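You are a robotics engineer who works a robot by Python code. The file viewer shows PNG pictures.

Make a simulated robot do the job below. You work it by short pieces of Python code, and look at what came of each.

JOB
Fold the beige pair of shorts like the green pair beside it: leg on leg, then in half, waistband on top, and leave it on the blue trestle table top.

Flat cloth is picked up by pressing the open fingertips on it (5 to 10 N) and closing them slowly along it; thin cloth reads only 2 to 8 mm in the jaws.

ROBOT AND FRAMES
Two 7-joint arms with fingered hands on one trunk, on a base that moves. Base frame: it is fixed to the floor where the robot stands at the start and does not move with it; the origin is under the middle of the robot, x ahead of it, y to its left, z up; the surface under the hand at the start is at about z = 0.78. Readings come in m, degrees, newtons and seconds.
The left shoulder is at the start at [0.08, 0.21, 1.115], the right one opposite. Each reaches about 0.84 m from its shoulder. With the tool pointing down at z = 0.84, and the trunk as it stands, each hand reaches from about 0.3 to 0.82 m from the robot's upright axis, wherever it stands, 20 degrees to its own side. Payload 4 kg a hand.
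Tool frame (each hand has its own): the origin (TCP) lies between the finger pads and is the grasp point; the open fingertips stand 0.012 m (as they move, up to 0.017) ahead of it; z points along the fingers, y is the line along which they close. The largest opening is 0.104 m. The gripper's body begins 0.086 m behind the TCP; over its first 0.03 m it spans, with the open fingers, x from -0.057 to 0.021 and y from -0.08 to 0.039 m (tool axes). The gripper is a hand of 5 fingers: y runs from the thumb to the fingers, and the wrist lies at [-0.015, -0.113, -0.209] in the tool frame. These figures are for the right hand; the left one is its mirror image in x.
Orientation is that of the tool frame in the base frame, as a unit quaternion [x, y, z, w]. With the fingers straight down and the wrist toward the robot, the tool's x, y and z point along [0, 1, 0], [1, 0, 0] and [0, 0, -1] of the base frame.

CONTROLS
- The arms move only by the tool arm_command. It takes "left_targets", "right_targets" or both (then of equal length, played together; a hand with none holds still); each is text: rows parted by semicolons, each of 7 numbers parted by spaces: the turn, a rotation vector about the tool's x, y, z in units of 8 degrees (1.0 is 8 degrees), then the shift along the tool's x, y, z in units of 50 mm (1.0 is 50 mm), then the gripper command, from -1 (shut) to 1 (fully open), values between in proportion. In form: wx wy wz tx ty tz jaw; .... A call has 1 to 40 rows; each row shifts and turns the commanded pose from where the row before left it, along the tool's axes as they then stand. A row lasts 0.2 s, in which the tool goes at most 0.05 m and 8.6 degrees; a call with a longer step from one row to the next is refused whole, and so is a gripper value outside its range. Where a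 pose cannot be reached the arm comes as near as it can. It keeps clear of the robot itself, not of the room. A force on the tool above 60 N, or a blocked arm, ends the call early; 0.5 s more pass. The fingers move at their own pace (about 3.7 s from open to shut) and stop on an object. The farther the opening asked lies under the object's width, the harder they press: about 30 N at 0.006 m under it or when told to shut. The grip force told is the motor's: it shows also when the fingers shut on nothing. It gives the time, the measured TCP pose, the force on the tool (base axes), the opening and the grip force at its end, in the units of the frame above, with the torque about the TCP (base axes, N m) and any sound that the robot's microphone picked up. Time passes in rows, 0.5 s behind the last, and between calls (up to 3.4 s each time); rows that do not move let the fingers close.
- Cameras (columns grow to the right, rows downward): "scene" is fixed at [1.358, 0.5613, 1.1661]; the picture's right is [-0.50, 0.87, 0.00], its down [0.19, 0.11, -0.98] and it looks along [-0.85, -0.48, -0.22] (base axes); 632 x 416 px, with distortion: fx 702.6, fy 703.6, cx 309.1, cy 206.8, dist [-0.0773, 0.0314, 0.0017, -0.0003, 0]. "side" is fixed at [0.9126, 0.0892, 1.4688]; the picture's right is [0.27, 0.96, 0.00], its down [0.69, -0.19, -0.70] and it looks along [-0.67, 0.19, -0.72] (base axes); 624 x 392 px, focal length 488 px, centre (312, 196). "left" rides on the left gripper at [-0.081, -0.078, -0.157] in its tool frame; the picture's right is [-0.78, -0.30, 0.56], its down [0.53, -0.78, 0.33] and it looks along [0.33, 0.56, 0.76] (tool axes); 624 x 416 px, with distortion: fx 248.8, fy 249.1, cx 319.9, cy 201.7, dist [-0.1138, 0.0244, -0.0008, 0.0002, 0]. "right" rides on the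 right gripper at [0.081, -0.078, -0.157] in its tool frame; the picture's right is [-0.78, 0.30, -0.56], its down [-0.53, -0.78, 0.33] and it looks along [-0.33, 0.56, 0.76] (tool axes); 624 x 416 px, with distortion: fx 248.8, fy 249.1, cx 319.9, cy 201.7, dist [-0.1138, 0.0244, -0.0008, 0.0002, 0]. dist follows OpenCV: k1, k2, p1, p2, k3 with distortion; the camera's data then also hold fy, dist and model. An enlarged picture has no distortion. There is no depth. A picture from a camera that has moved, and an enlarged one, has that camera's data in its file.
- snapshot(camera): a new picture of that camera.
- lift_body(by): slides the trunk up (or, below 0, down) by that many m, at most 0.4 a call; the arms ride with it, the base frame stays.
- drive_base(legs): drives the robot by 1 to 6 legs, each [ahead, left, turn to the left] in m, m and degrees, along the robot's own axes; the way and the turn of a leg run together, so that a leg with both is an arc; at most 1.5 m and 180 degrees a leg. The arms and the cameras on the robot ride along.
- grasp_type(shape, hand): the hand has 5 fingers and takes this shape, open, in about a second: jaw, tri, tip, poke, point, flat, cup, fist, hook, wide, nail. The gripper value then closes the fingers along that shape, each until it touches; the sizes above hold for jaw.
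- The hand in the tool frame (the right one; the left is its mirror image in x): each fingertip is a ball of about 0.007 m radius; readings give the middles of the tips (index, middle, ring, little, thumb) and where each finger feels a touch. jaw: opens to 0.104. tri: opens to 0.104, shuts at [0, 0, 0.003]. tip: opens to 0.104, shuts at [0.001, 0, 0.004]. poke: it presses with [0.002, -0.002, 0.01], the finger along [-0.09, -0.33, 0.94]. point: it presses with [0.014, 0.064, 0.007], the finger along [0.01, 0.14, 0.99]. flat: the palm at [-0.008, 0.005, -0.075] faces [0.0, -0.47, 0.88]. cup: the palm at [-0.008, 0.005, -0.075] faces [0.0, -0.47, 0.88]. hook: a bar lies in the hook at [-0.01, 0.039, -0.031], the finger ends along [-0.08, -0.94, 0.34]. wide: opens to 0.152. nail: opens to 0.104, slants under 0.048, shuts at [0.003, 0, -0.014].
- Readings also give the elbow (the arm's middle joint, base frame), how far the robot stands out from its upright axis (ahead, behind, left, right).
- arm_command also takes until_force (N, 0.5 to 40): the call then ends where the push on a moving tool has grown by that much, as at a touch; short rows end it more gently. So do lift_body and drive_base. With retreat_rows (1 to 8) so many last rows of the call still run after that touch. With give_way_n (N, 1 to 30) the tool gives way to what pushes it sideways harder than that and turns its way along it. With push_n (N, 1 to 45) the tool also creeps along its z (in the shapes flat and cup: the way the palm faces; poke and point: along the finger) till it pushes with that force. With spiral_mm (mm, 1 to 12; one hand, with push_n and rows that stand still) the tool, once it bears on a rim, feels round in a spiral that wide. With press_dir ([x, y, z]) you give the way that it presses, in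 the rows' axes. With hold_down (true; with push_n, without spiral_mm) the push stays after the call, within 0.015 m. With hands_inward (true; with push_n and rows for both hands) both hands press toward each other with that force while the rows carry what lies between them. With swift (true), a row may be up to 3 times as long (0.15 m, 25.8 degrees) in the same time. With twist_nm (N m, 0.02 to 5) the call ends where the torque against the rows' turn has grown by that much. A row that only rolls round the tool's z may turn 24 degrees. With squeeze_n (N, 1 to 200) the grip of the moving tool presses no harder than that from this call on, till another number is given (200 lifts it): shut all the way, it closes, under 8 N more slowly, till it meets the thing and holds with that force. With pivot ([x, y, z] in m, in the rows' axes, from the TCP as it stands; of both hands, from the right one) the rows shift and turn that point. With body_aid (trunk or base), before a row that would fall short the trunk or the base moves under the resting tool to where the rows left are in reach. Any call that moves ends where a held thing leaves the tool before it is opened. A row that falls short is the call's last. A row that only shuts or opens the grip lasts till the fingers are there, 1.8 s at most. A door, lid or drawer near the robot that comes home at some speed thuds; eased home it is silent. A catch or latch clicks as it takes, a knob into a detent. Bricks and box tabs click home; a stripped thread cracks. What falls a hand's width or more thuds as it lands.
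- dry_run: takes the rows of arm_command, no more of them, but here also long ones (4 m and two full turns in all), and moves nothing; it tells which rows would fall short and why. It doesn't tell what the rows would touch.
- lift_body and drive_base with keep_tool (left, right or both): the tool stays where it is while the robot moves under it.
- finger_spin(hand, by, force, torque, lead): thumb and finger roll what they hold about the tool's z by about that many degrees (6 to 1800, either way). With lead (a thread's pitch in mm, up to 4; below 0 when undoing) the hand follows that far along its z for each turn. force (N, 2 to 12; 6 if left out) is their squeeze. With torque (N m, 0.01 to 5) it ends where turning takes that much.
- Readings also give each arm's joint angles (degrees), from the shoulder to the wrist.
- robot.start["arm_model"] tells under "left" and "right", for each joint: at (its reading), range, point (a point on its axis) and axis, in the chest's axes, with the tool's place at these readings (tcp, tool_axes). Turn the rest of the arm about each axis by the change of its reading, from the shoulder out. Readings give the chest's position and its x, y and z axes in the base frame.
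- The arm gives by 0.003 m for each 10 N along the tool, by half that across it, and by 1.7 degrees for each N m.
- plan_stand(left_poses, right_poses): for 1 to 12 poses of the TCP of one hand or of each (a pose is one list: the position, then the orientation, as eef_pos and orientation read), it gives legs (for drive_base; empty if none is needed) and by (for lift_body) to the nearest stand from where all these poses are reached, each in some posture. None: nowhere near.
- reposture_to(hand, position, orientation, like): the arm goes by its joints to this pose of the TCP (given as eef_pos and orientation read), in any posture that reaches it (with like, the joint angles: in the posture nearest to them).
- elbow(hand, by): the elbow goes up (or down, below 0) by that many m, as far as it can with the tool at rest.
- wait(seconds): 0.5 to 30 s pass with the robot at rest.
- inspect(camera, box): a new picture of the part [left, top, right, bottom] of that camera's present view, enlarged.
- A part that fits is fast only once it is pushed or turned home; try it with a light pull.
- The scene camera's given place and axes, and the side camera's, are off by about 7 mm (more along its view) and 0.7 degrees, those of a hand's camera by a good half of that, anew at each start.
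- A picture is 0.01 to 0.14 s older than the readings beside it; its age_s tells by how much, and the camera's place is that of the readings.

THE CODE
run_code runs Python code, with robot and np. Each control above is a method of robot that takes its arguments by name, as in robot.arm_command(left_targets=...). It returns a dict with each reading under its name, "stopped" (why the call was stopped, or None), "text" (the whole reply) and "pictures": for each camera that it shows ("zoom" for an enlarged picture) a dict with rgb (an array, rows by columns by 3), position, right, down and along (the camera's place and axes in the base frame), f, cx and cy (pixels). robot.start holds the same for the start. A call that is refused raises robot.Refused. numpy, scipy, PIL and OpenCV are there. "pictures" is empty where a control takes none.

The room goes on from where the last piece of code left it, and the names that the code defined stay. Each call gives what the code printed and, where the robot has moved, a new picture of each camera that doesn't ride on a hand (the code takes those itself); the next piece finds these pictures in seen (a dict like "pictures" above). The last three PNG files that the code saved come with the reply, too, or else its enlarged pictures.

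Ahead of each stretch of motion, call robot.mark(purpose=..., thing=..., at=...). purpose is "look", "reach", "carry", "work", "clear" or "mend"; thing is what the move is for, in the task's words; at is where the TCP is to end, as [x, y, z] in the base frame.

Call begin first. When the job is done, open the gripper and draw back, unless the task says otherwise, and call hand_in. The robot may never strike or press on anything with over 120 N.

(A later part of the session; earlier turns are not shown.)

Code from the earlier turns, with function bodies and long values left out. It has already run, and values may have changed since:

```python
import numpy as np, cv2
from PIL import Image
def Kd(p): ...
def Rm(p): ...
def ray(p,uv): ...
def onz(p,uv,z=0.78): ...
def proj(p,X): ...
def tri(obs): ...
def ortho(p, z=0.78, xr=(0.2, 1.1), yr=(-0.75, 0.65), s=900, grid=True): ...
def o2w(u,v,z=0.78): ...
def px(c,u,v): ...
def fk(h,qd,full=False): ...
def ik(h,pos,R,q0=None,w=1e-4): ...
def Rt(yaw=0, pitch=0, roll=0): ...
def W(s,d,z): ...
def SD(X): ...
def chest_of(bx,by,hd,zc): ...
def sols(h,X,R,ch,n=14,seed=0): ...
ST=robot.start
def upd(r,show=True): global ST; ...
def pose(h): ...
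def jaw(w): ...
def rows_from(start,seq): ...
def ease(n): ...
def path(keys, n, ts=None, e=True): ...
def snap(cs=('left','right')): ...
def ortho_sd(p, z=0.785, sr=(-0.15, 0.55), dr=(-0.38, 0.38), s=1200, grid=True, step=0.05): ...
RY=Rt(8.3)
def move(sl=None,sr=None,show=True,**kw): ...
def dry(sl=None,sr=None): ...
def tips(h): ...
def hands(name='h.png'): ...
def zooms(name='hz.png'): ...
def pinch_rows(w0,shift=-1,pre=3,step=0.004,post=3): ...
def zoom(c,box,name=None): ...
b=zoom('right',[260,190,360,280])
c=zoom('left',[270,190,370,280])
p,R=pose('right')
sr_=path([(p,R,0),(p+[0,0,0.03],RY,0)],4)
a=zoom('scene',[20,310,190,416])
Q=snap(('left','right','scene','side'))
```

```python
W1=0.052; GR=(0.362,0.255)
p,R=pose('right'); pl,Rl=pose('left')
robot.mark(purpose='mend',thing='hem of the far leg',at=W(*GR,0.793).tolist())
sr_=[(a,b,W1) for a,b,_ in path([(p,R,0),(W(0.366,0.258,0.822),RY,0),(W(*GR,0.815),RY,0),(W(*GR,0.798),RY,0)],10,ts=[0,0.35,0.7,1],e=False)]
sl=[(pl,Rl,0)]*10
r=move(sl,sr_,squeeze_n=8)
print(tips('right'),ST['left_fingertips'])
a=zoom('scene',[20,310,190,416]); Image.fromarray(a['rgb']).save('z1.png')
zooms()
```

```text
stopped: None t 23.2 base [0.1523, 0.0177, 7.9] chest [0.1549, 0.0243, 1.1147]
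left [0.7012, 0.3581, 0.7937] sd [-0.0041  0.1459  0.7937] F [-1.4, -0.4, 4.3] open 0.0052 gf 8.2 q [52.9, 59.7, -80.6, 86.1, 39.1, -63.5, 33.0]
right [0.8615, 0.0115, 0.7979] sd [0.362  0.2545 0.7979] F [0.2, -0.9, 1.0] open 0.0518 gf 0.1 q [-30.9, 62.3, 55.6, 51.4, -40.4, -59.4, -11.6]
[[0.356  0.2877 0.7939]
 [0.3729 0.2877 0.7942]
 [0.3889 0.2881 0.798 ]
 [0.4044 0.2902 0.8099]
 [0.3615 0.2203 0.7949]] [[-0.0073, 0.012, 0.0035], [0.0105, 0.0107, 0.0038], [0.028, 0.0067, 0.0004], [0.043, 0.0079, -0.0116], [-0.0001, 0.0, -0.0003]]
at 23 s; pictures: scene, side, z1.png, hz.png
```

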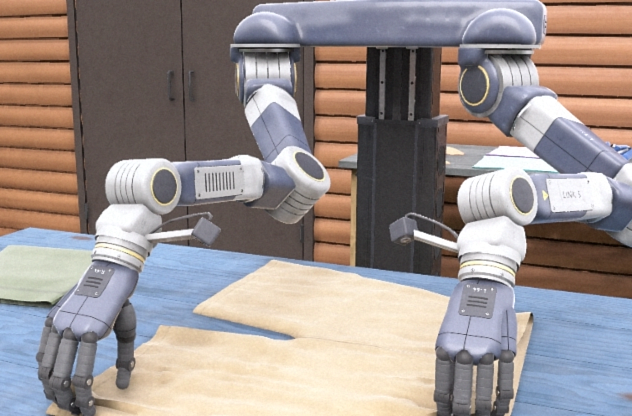

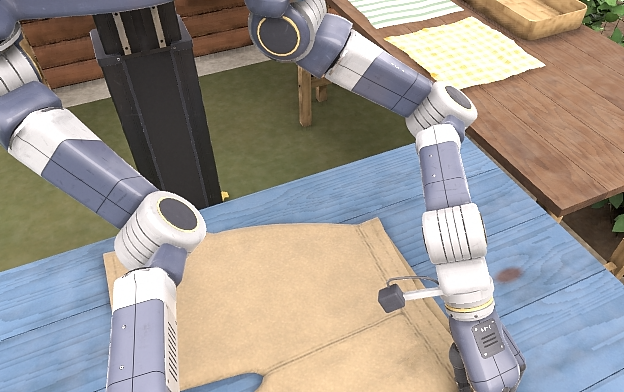

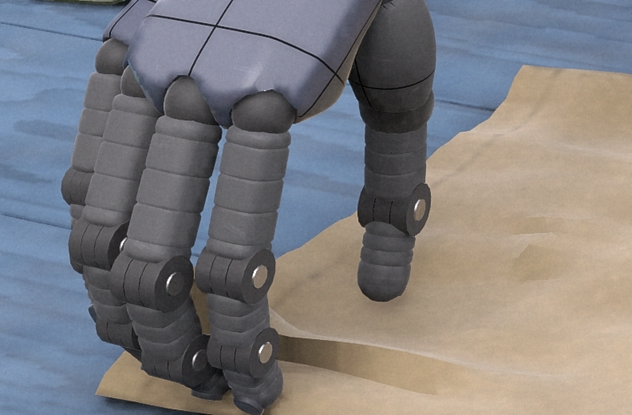

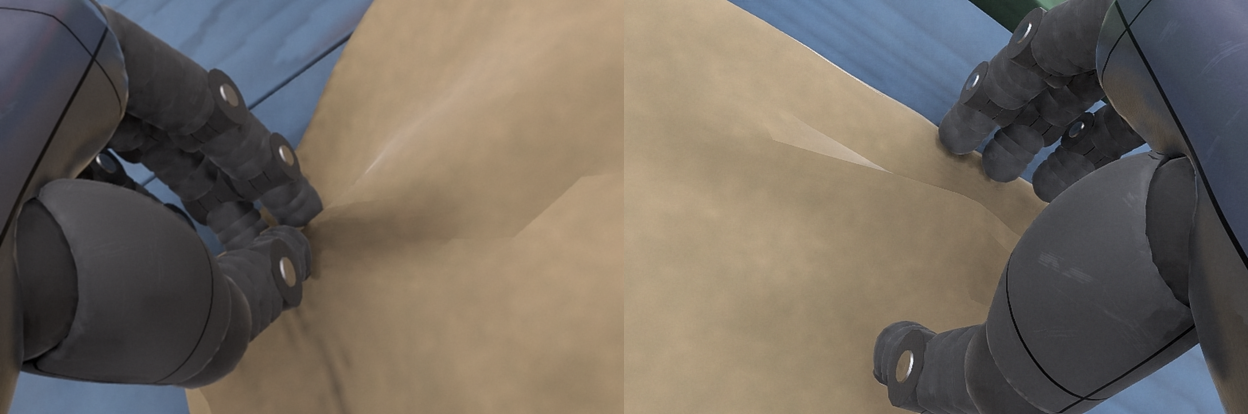

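```python
def pinch_rows(w0,shift=-1,pre=4,step=0.004,post=3,wend=0.004):
    ws=list(np.arange(w0-step,0.0079,-step)); rows=[f'0 0 0 0 0 0 {jaw(w0):.4f}']*pre; last=w0
    for w in ws+[wend]:
        rows.append(f'0 0 0 0 {shift*(last-w)/2/0.05:.4f} 0 {jaw(w):.4f}'); last=w
    rows+=[f'0 0 0 0 0 0 {jaw(wend):.4f}']*post
    return '; '.join(rows)
robot.mark(purpose='mend',thing='hem of the far leg',at=W(0.362,0.235,0.793).tolist())
r=upd(robot.arm_command(right_targets=pinch_rows(W1,shift=-0.8),push_n=7,squeeze_n=8))
print(r['text'])
a=zoom('scene',[20,310,190,416]); Image.fromarray(a['rgb']).resize((1264,int(a['rgb'].shape[0]*2))).save('z1.png')
zooms()
```

```text
stopped: None t 27.4 base [0.1523, 0.0177, 7.9] chest [0.1538, 0.0245, 1.1148]
left [0.7011, 0.3581, 0.794] sd [-0.0041  0.1458  0.794 ] F [0.1, -0.5, 4.0] open 0.003 gf 8.3 q [52.8, 59.7, -80.5, 85.9, 39.1, -63.4, 33.0]
right [0.8452, 0.009, 0.7916] sd [0.3622 0.238  0.7916] F [3.2, 1.3, 8.0] open 0.0152 gf 8.0 q [-33.8, 58.9, 56.3, 57.4, -37.6, -60.1, -13.1]
t: 27.4
left_eef_pos: [0.7011, 0.3581, 0.794]
left_orientation: [0.653, 0.757, 0.006, 0.004]
left_ft_force: [0.1, -0.5, 4.0]
left_mean force: [0.02, -0.53, 4.11]
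left_wrist_torque: [-0.18, -0.31, -0.17]
left_opening: 0.003
left_gripper_force: 8.3
left_shape: jaw
left_fingertips: [[-0.0058, 0.0112, 0.0045], [0.0105, 0.0107, 0.0038], [0.028, 0.005, -0.0002], [0.0436, 0.0072, -0.0128], [0.0008, -0.0012, 0.0]]
left_joint angles: [52.8, 59.7, -80.5, 85.9, 39.1, -63.4, 33.0]
left_elbow: [0.311, 0.476, 0.961]
right_eef_pos: [0.8452, 0.009, 0.7916]
right_orientation: [0.654, 0.756, 0.005, 0.002]
right_ft_force: [3.2, 1.3, 8.0]
right_mean force: [3.18, 1.13, 7.0]
right_wrist_torque: [0.16, -0.3, -0.19]
right_opening: 0.0152
right_gripper_force: 8.0
right_shape: jaw
right_fingertips: [[0.0064, 0.0112, 0.004], [-0.0097, 0.0126, 0.0029], [-0.0278, 0.0105, 0.0001], [-0.0428, 0.0106, -0.0128], [0.0022, -0.0076, -0.0005]]
right_joint angles: [-33.8, 58.9, 56.3, 57.4, -37.6, -60.1, -13.1]
right_elbow: [0.437, 0.0061, 0.95]
right joints allow a turn about the tool's z of: [70.0, -70.0]
trunk travel left (down, up): [-0.49, 0.35]
robot x, y, heading: [0.1523, 0.0177, 7.9]
stands out: [0.74, 0.27, 0.5, 0.3]
chest position: [0.1538, 0.0245, 1.1148]
chest axes: [[0.9903, 0.1391, -0.0017], [-0.1391, 0.9903, -0.0011], [0.0015, 0.0013, 1.0]]
at 27 s; pictures: scene, side, z1.png, hz.png
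```

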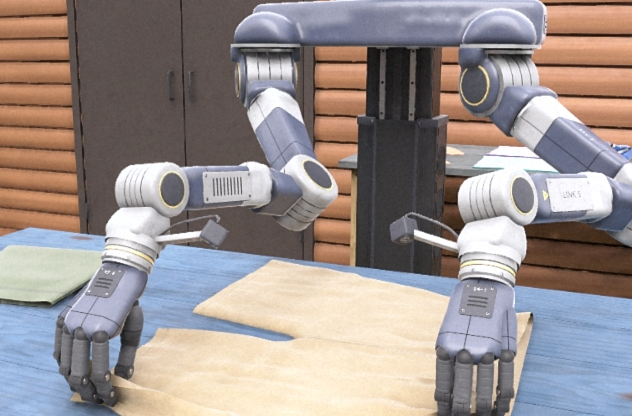

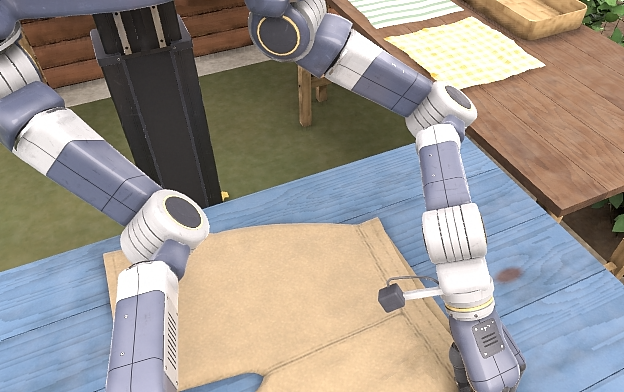

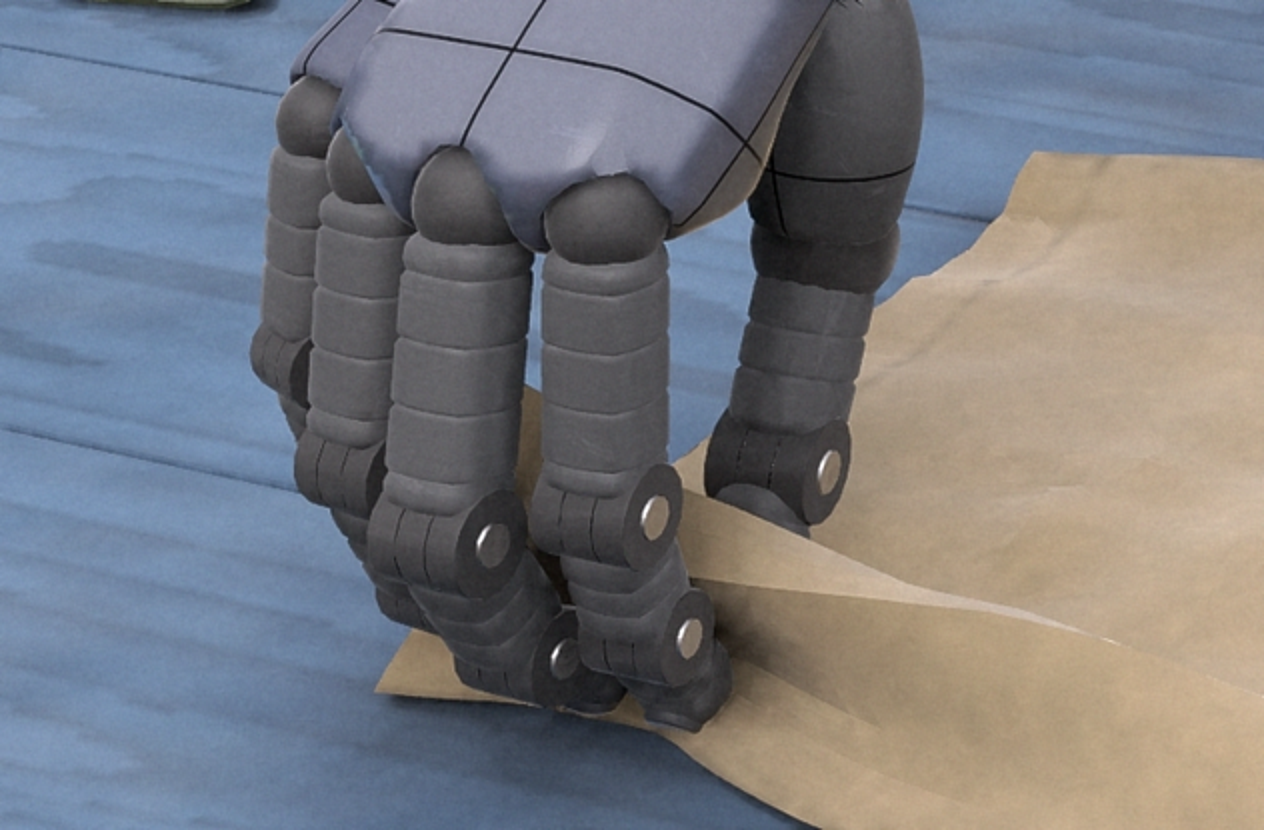

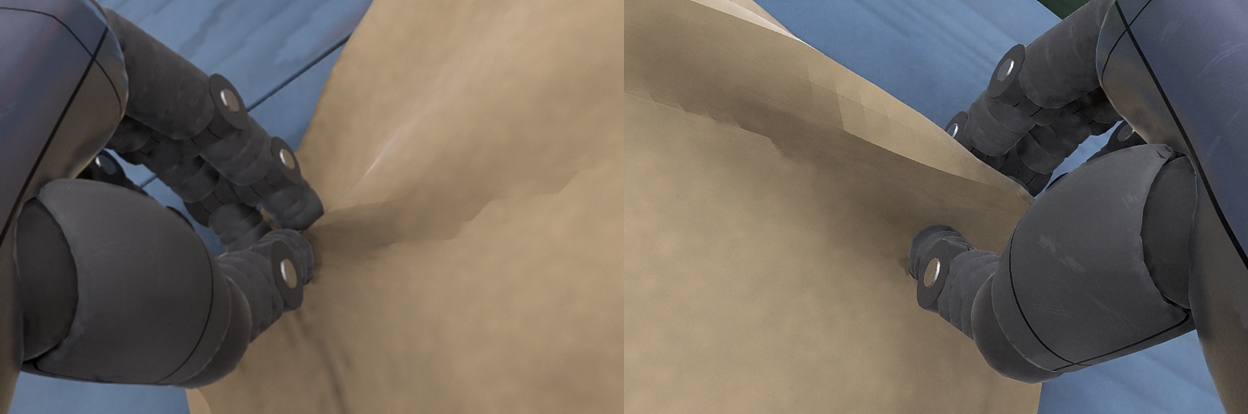

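```python
robot.mark(purpose='work',thing='far leg of the beige shorts',at=W(0.362,0.232,0.835).tolist())
sl=path([(*pose('left'),0),(W(-0.004,0.141,0.828),RY,0)],5)
sr_=path([(*pose('right'),0.004),(W(0.362,0.232,0.835),RY,0.004)],5)
r=move(sl,sr_,squeeze_n=8)
print(ST['left_fingertips'],ST['right_fingertips'])
a=zoom('scene',[20,300,200,416]);b=zoom('scene',[400,300,580,416]); Image.fromarray(np.hstack([a['rgb'],b['rgb']])).save('z1.png')
zooms()
```

```text
stopped: None t 28.9 base [0.1522, 0.0177, 7.9] chest [0.1553, 0.0247, 1.1147]
left [0.6968, 0.3574, 0.826] sd [-0.004   0.1415  0.826 ] F [-1.1, 0.1, -1.0] open 0.003 gf 8.0 q [52.6, 62.7, -77.4, 88.6, 42.5, -68.6, 32.8]
right [0.8374, 0.0086, 0.8283] sd [0.3614 0.2302 0.8283] F [-0.3, 2.3, -0.1] open 0.01 gf 8.0 q [-34.7, 61.6, 54.5, 61.2, -39.4, -67.1, -13.4]
[[-0.0058, 0.0112, 0.0045], [0.0105, 0.0107, 0.0038], [0.028, 0.005, -0.0002], [0.0436, 0.0072, -0.0128], [0.0008, -0.0012, 0.0]] [[0.0054, 0.0097, 0.0026], [-0.0099, 0.0106, 0.003], [-0.028, 0.0083, -0.0002], [-0.042, 0.01, -0.0116], [0.0009, -0.0067, 0.0009]]
at 29 s; pictures: scene, side, z1.png, hz.png
```

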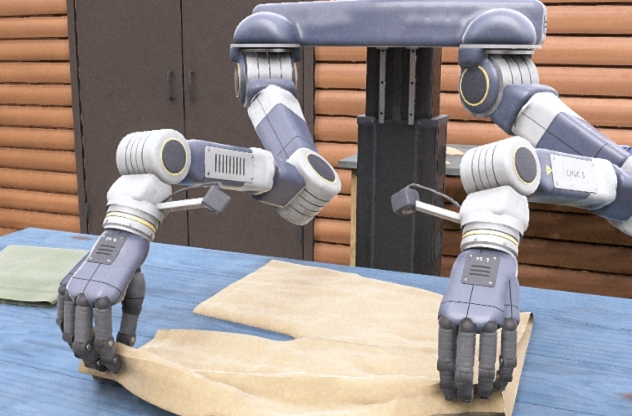

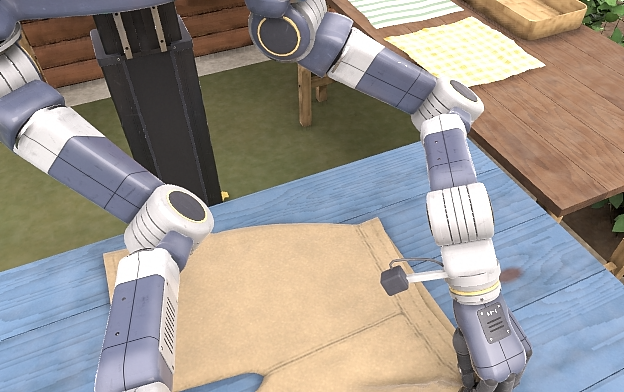

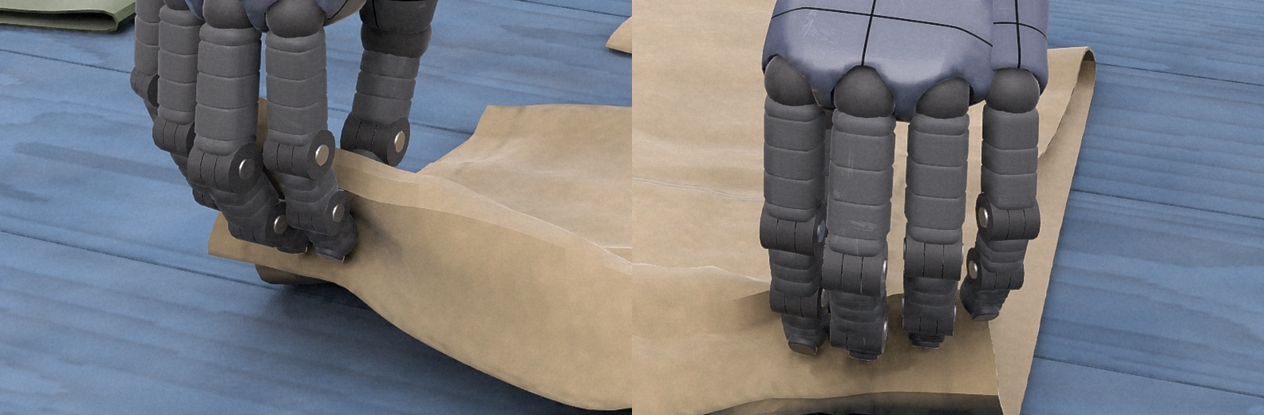

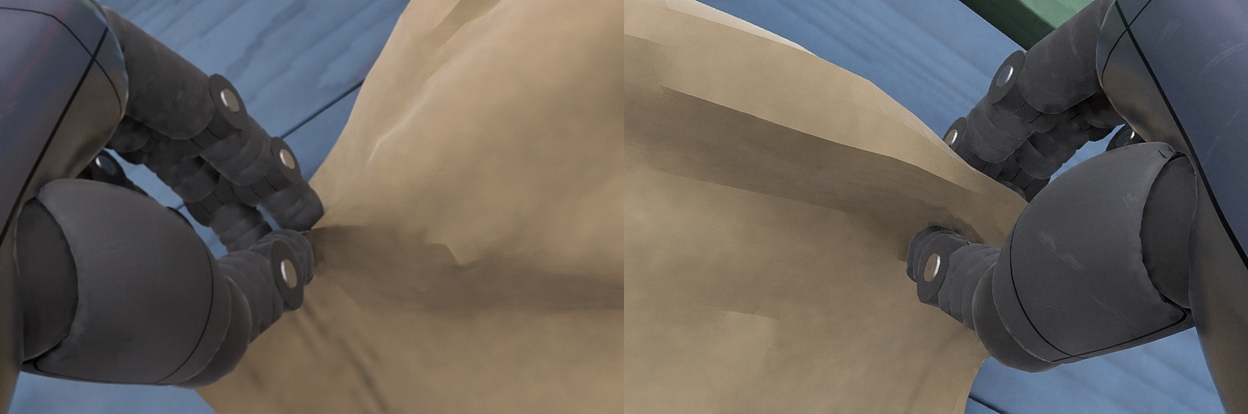

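```python
robot.mark(purpose='work',thing='far leg of the beige shorts',at=W(0.366,0.111,0.96).tolist())
RP=Rt(8.3,12)
sl=path([(*pose('left'),0),(W(-0.004,0.111,0.888),RP,0)],10)
sr_=path([(*pose('right'),0.003),(W(0.364,0.175,0.905),Rt(8.3,6),0.003),(W(0.366,0.111,0.96),RP,0.003)],10)
t=dry(sl,sr_)
if t.startswith('every'):
    r=move(sl,sr_,squeeze_n=8)
    Q=hands()
```

```text
every row is in reach
left fingertips at the last pose, as now bent (base frame): [[0.679, 0.349, 0.885], [0.676, 0.365, 0.886], [0.667, 0.381, 0.889], [0.665, 0.396, 0.901], [0.665, 0.354, 0.887]]
right fingertips at the last pose, as now bent (base frame): [[0.729, -0.006, 0.958], [0.732, -0.022, 0.958], [0.73, -0.04, 0.961], [0.732, -0.055, 0.973], [0.713, -0.013, 0.957]]
stopped: None t 31.5 base [0.1523, 0.0177, 7.9] chest [0.1545, 0.0248, 1.115]
left [0.6664, 0.3528, 0.8883] sd [-0.0039  0.1107  0.8883] F [-0.4, 0.2, -0.9] open 0.003 gf 8.0 q [62.3, 61.3, -77.4, 106.6, 35.3, -69.0, 37.3]
right [0.7188, -0.0133, 0.9597] sd [0.366  0.1097 0.9597] F [-0.4, 3.2, -1.3] open 0.0074 gf 8.0 q [-53.4, 57.3, 52.9, 105.9, -37.7, -85.1, -23.0]
at 32 s; pictures: scene, side, h.png
```

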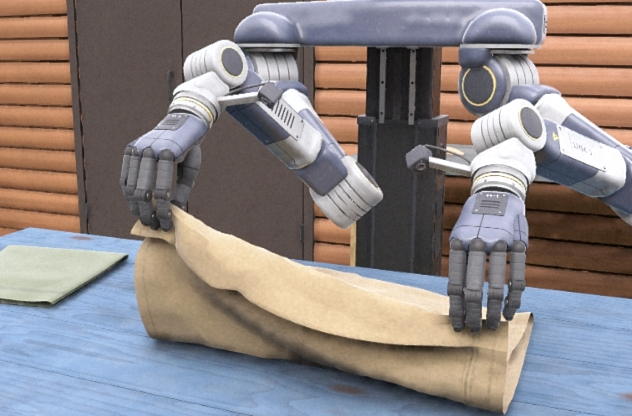

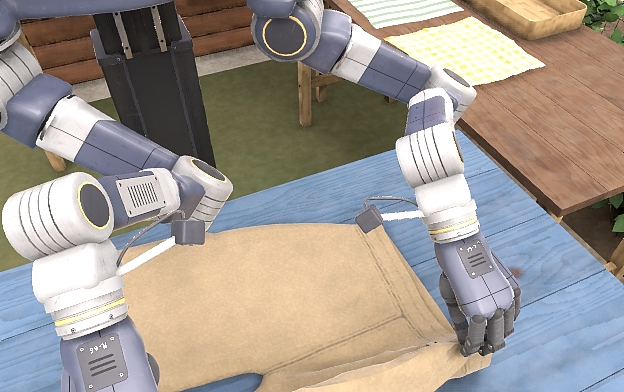

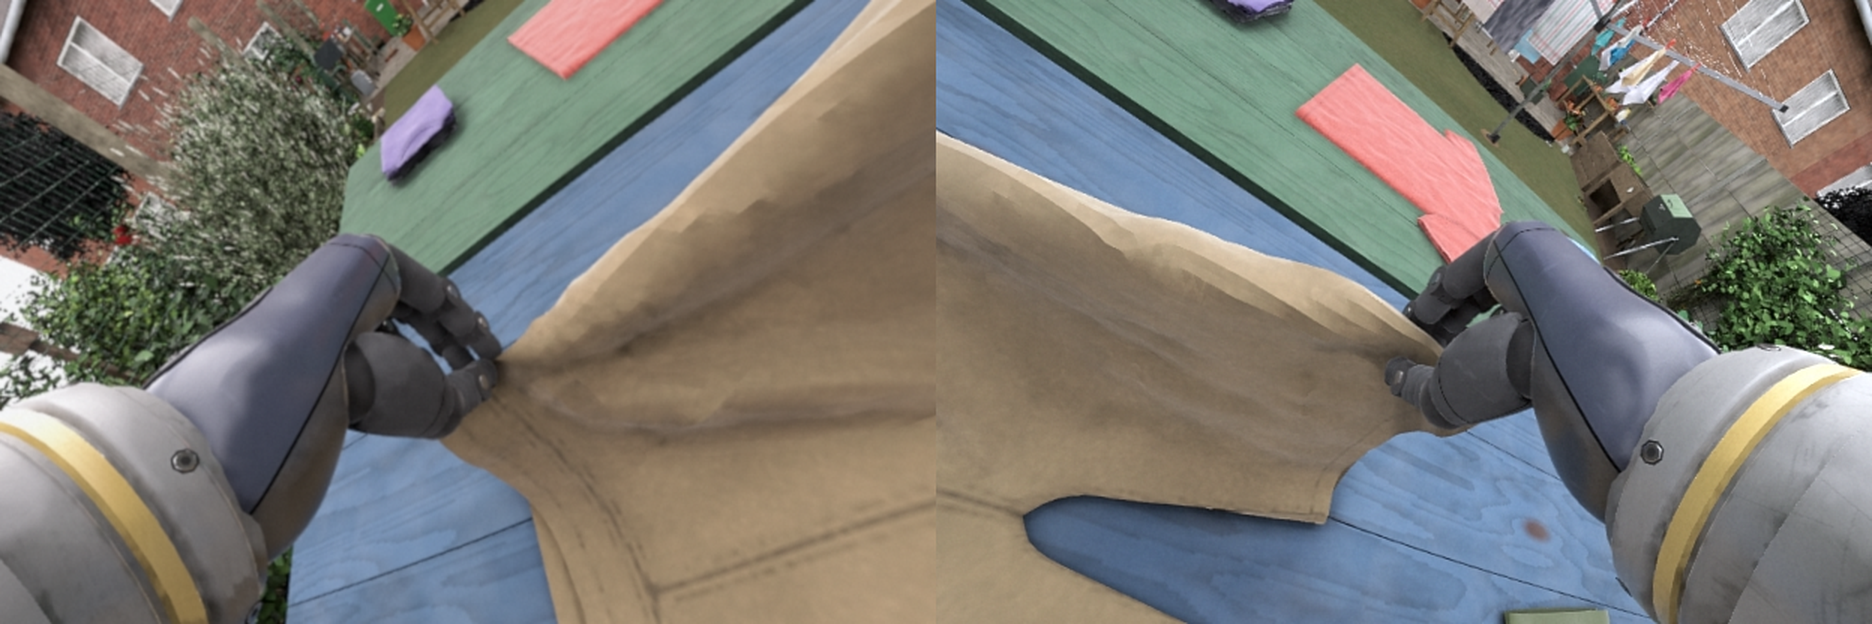

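```python
robot.mark(purpose='work',thing='far leg of the beige shorts',at=W(0.366,-0.09,0.96).tolist())
r=upd(robot.drive_base(legs=[[-0.2,0,0]]))
Q=hands()
```

```text
stopped: None t 34.0 base [-0.0458, -0.004, 8.0] chest [-0.0439, -0.0031, 1.115]
left [0.4681, 0.3252, 0.8878] sd [-0.0052 -0.0895  0.8878] F [0.7, -0.2, 1.1] open 0.003 gf 7.9 q [62.3, 61.3, -77.4, 106.5, 35.3, -69.0, 37.2]
right [0.5209, -0.0409, 0.9593] sd [ 0.3647 -0.0901  0.9593] F [-1.9, 1.0, -0.5] open 0.0074 gf 8.0 q [-53.4, 57.4, 52.9, 105.8, -37.7, -85.1, -23.0]
at 35 s; pictures: scene, side, h.png
```

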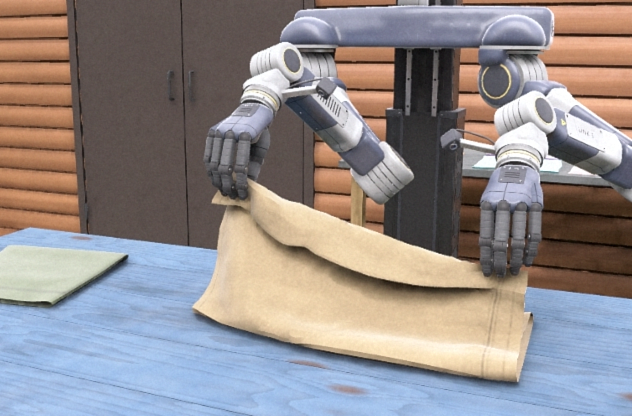

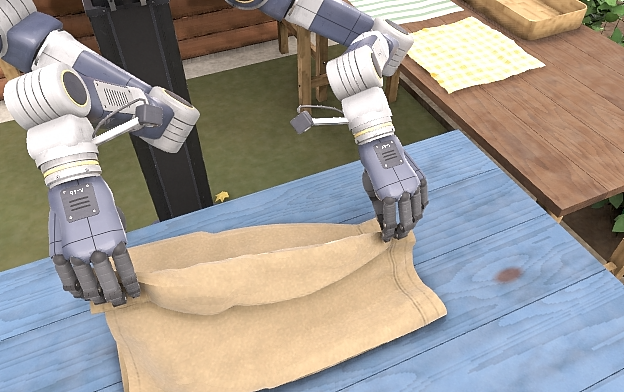

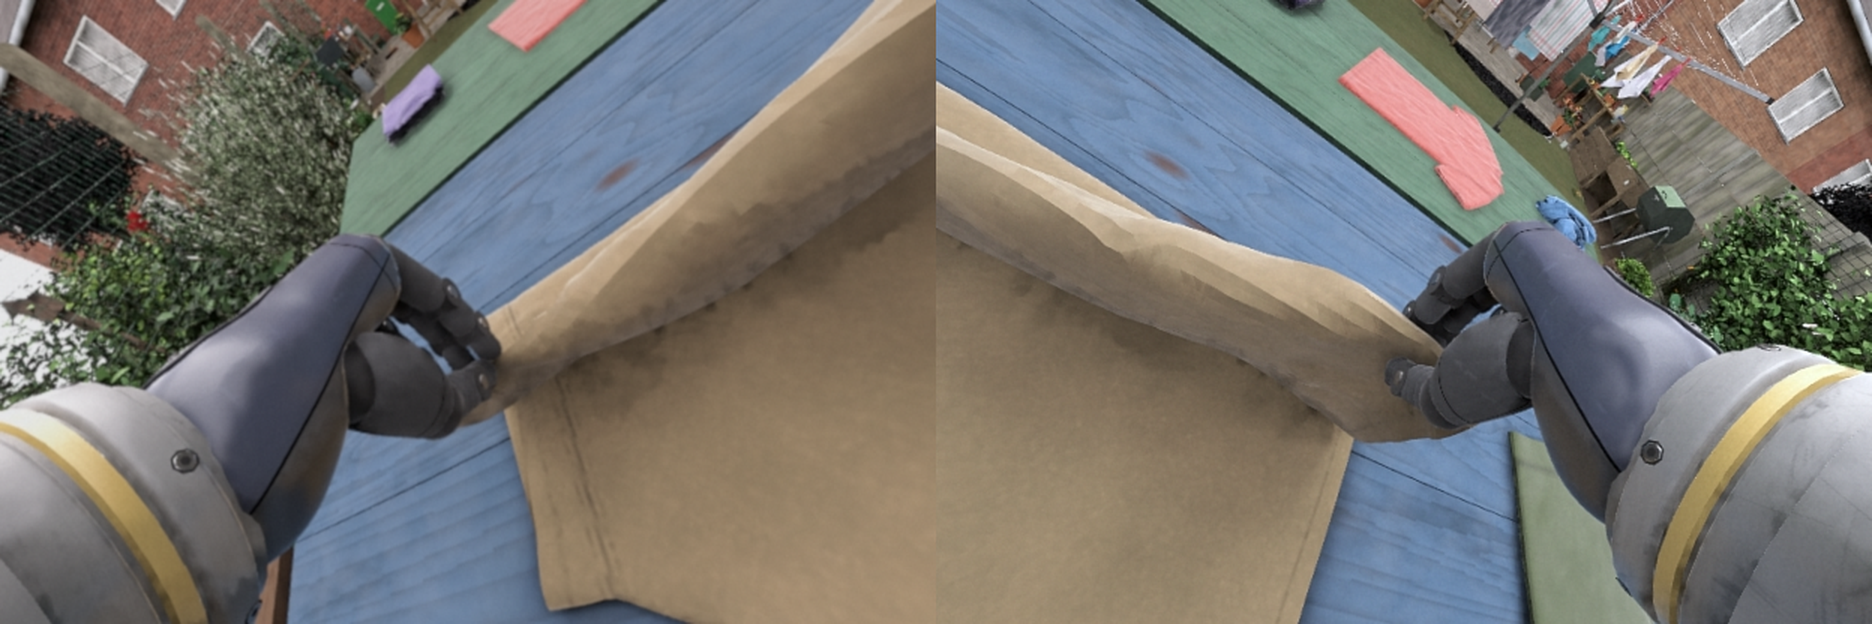

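```python
Q=snap(('left','right','scene','side'))
Image.fromarray(np.hstack([ortho_sd(Q['side']),ortho_sd(Q['scene'])])).save('o2.png')
Image.fromarray(np.hstack([ortho_sd(Q['left']),ortho_sd(Q['right'])])).save('o1.png')
a=zoom('scene',[170,160,370,380]);b=zoom('scene',[400,230,580,400]); 
Image.fromarray(np.hstack([cv2.resize(x['rgb'],(int(x['rgb'].shape[1]*600/x['rgb'].shape[0]),600)) for x in (a,b)])).save('z1.png')
```

```text
at 35 s; pictures: o2.png, o1.png, z1.png
```

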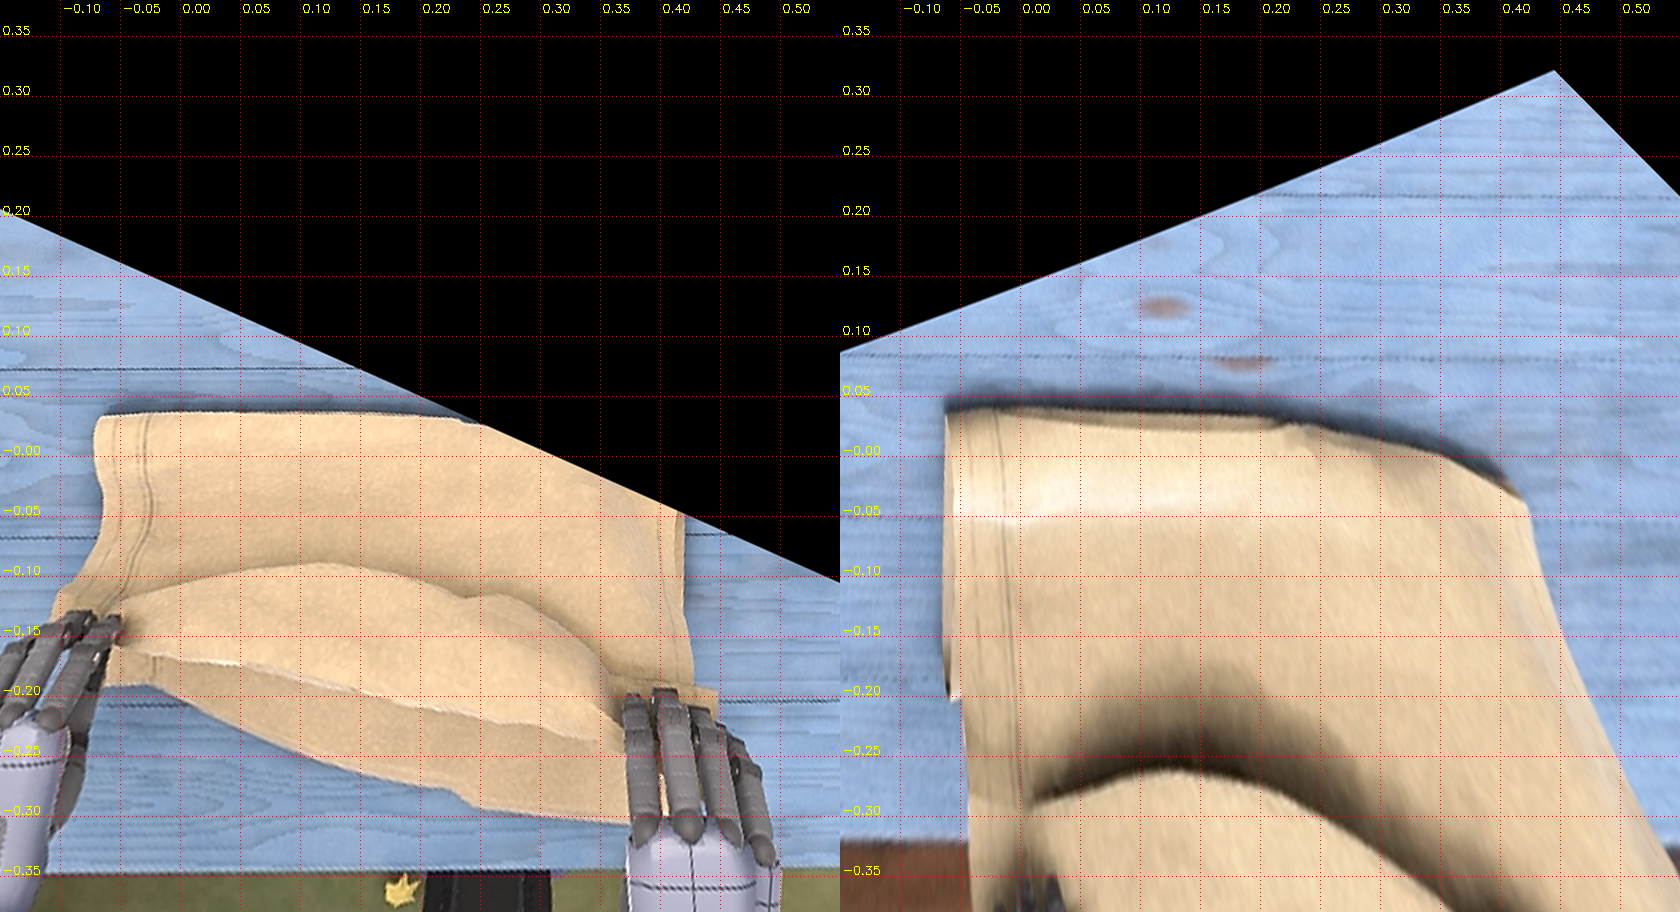

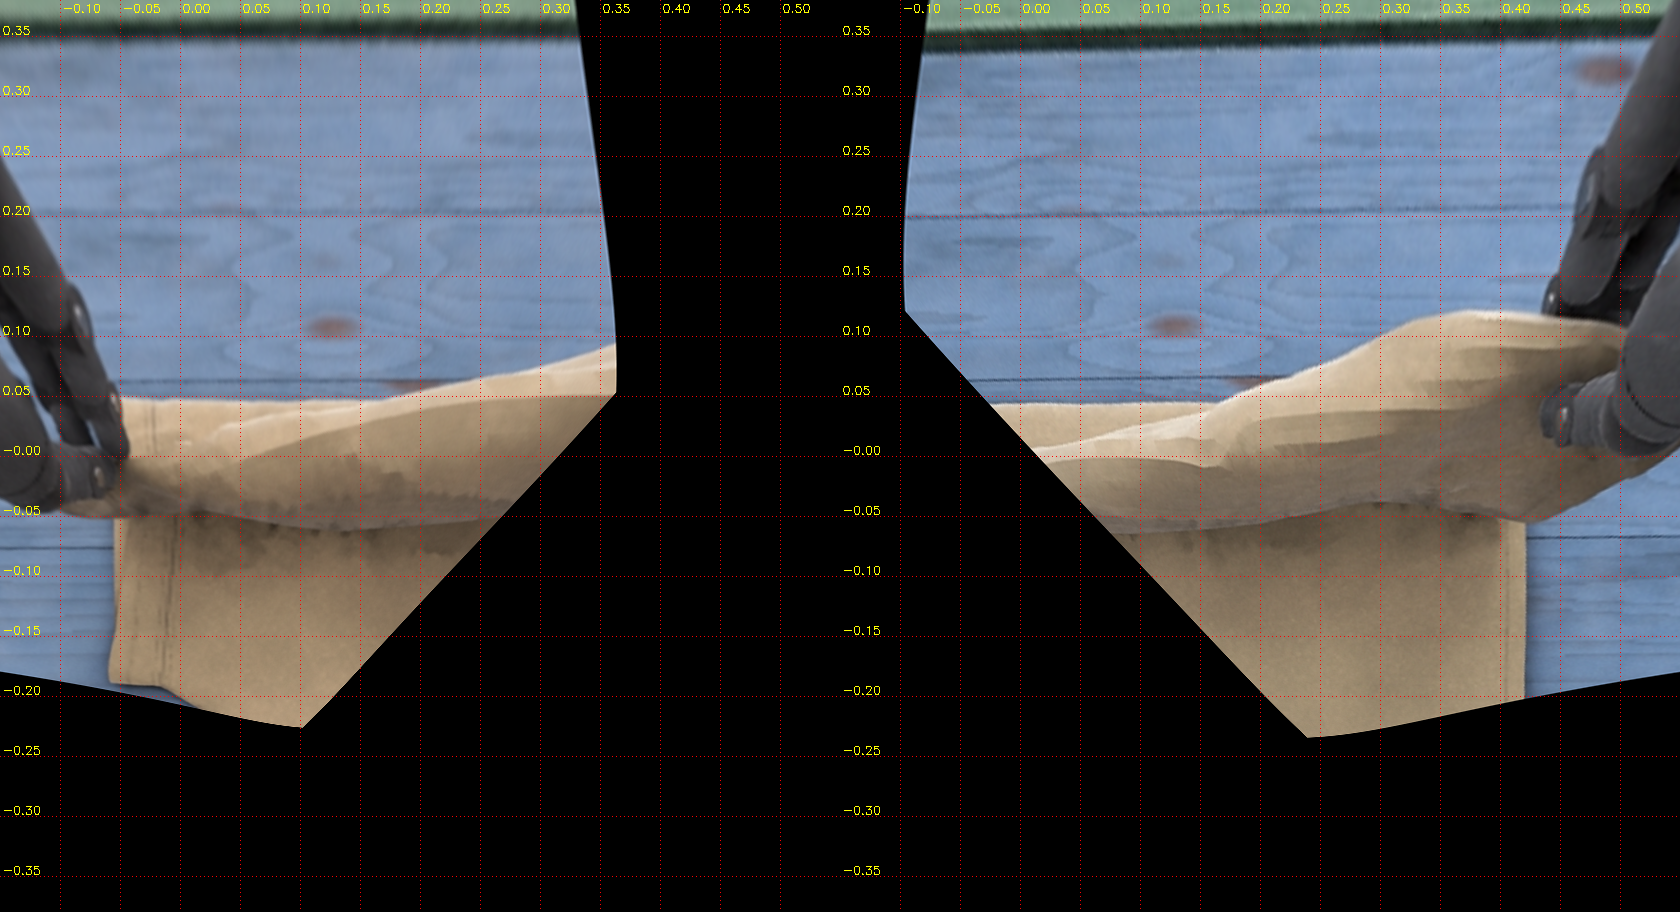

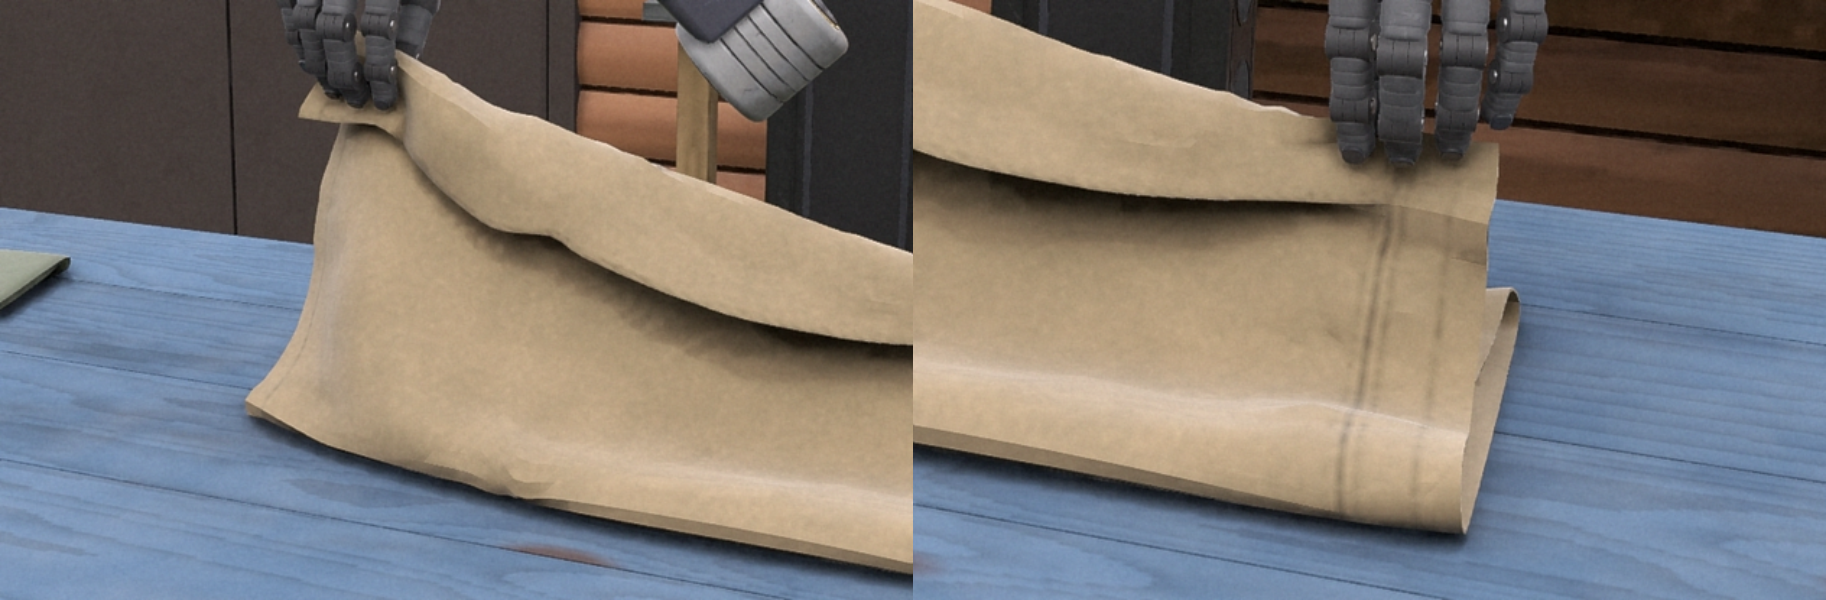

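```python
RP2=Rt(8.3,18)
def lay():
    sl=path([(*pose('left'),0),(W(-0.004,-0.128,0.855),Rt(8.3,15),0),(W(-0.003,-0.156,0.812),RP2,0)],9)
    sr_=path([(*pose('right'),0.003),(W(0.368,-0.158,0.893),Rt(8.3,15),0.003),(W(0.371,-0.205,0.814),RP2,0.003)],9)
    return sl,sr_
sl,sr_=lay()
def sweep(s,d0,d1,n=12,z=0.803,wend=0.06):
    out=[]
    for i in range(1,n+1):
        f=i/n; w=min(wend,0.0056*i+0.005); pit=18+(-8-18)*min(1,f*1.5)
        R=Rt(8.3,pit); tipf=W(s,d0+(d1-d0)*f,z-0.004)   # middle of finger tip
        out.append((tipf-R@np.array([0,w/2+0.007,0.004]),R,w))
    return out
t=dry(sl+sweep(-0.003,-0.15,-0.21),sr_+sweep(0.371,-0.20,-0.30))
```

```text
every row is in reach
left fingertips at the last pose, as now bent (base frame): [[0.324, 0.296, 0.801], [0.322, 0.313, 0.802], [0.314, 0.329, 0.807], [0.316, 0.344, 0.819], [0.312, 0.301, 0.807]]
right fingertips at the last pose, as now bent (base frame): [[0.286, -0.075, 0.802], [0.289, -0.092, 0.802], [0.287, -0.11, 0.807], [0.293, -0.123, 0.818], [0.271, -0.083, 0.807]]
at 35 s; pictures: scene, side
```

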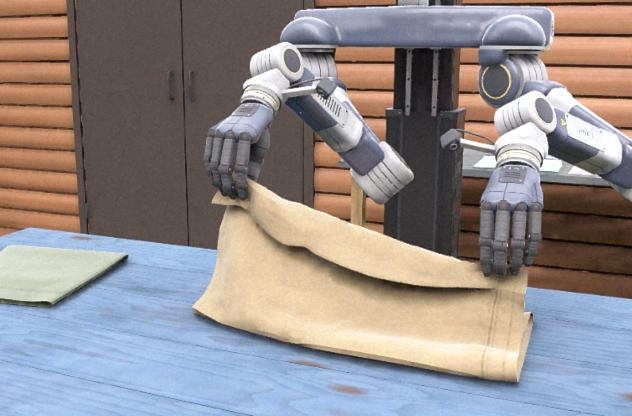

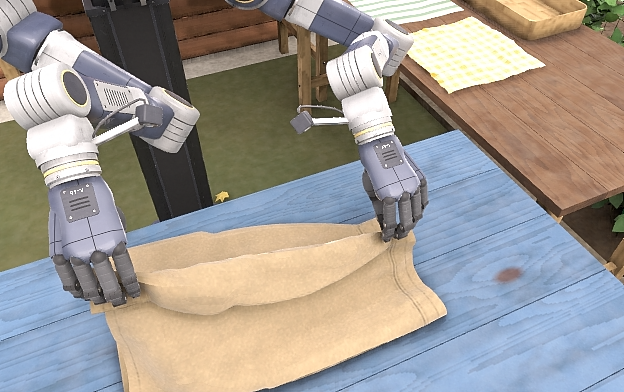

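```python
robot.mark(purpose='work',thing='far leg of the beige shorts',at=W(0.371,-0.205,0.814).tolist())
r=move(sl,sr_,squeeze_n=8)
print(ST['left_elbow'],ST['right_elbow'])
def views():
    Q=snap(('left','right','scene','side'))
    Image.fromarray(np.hstack([Q['left']['rgb'],Q['right']['rgb']])).resize((1872,624),Image.LANCZOS).save('h.png')
    k=dict(sr=(-0.15,0.55),dr=(-0.38,0.12),z=0.79)
    Image.fromarray(np.vstack([np.hstack([ortho_sd(Q['side'],**k),ortho_sd(Q['scene'],**k)]),np.hstack([ortho_sd(Q['left'],**k),ortho_sd(Q['right'],**k)])])).save('o.png')
    return Q
Q=views()
a=zoom('scene',[190,220,560,390]); Image.fromarray(a['rgb']).resize((1264,int(a['rgb'].shape[0]*2)),Image.LANCZOS).save('z1.png')
```

```text
stopped: None t 37.8 base [-0.0458, -0.004, 8.0] chest [-0.0449, -0.004, 1.1147]
left [0.4024, 0.3137, 0.8115] sd [-0.0033 -0.1562  0.8115] F [-1.7, -0.3, 0.8] open 0.0033 gf 7.9 q [88.1, 43.9, -102.0, 117.2, 14.1, -54.1, 36.4]
right [0.4077, -0.0642, 0.8135] sd [ 0.3714 -0.2055  0.8135] F [0.3, 2.6, -1.2] open 0.0074 gf 8.4 q [-94.4, -18.3, 63.5, 124.8, -15.4, -70.8, 37.8]
[-0.039, 0.422, 0.901] [0.066, -0.306, 0.833]
at 38 s; pictures: scene, side, h.png, o.png, z1.png
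```

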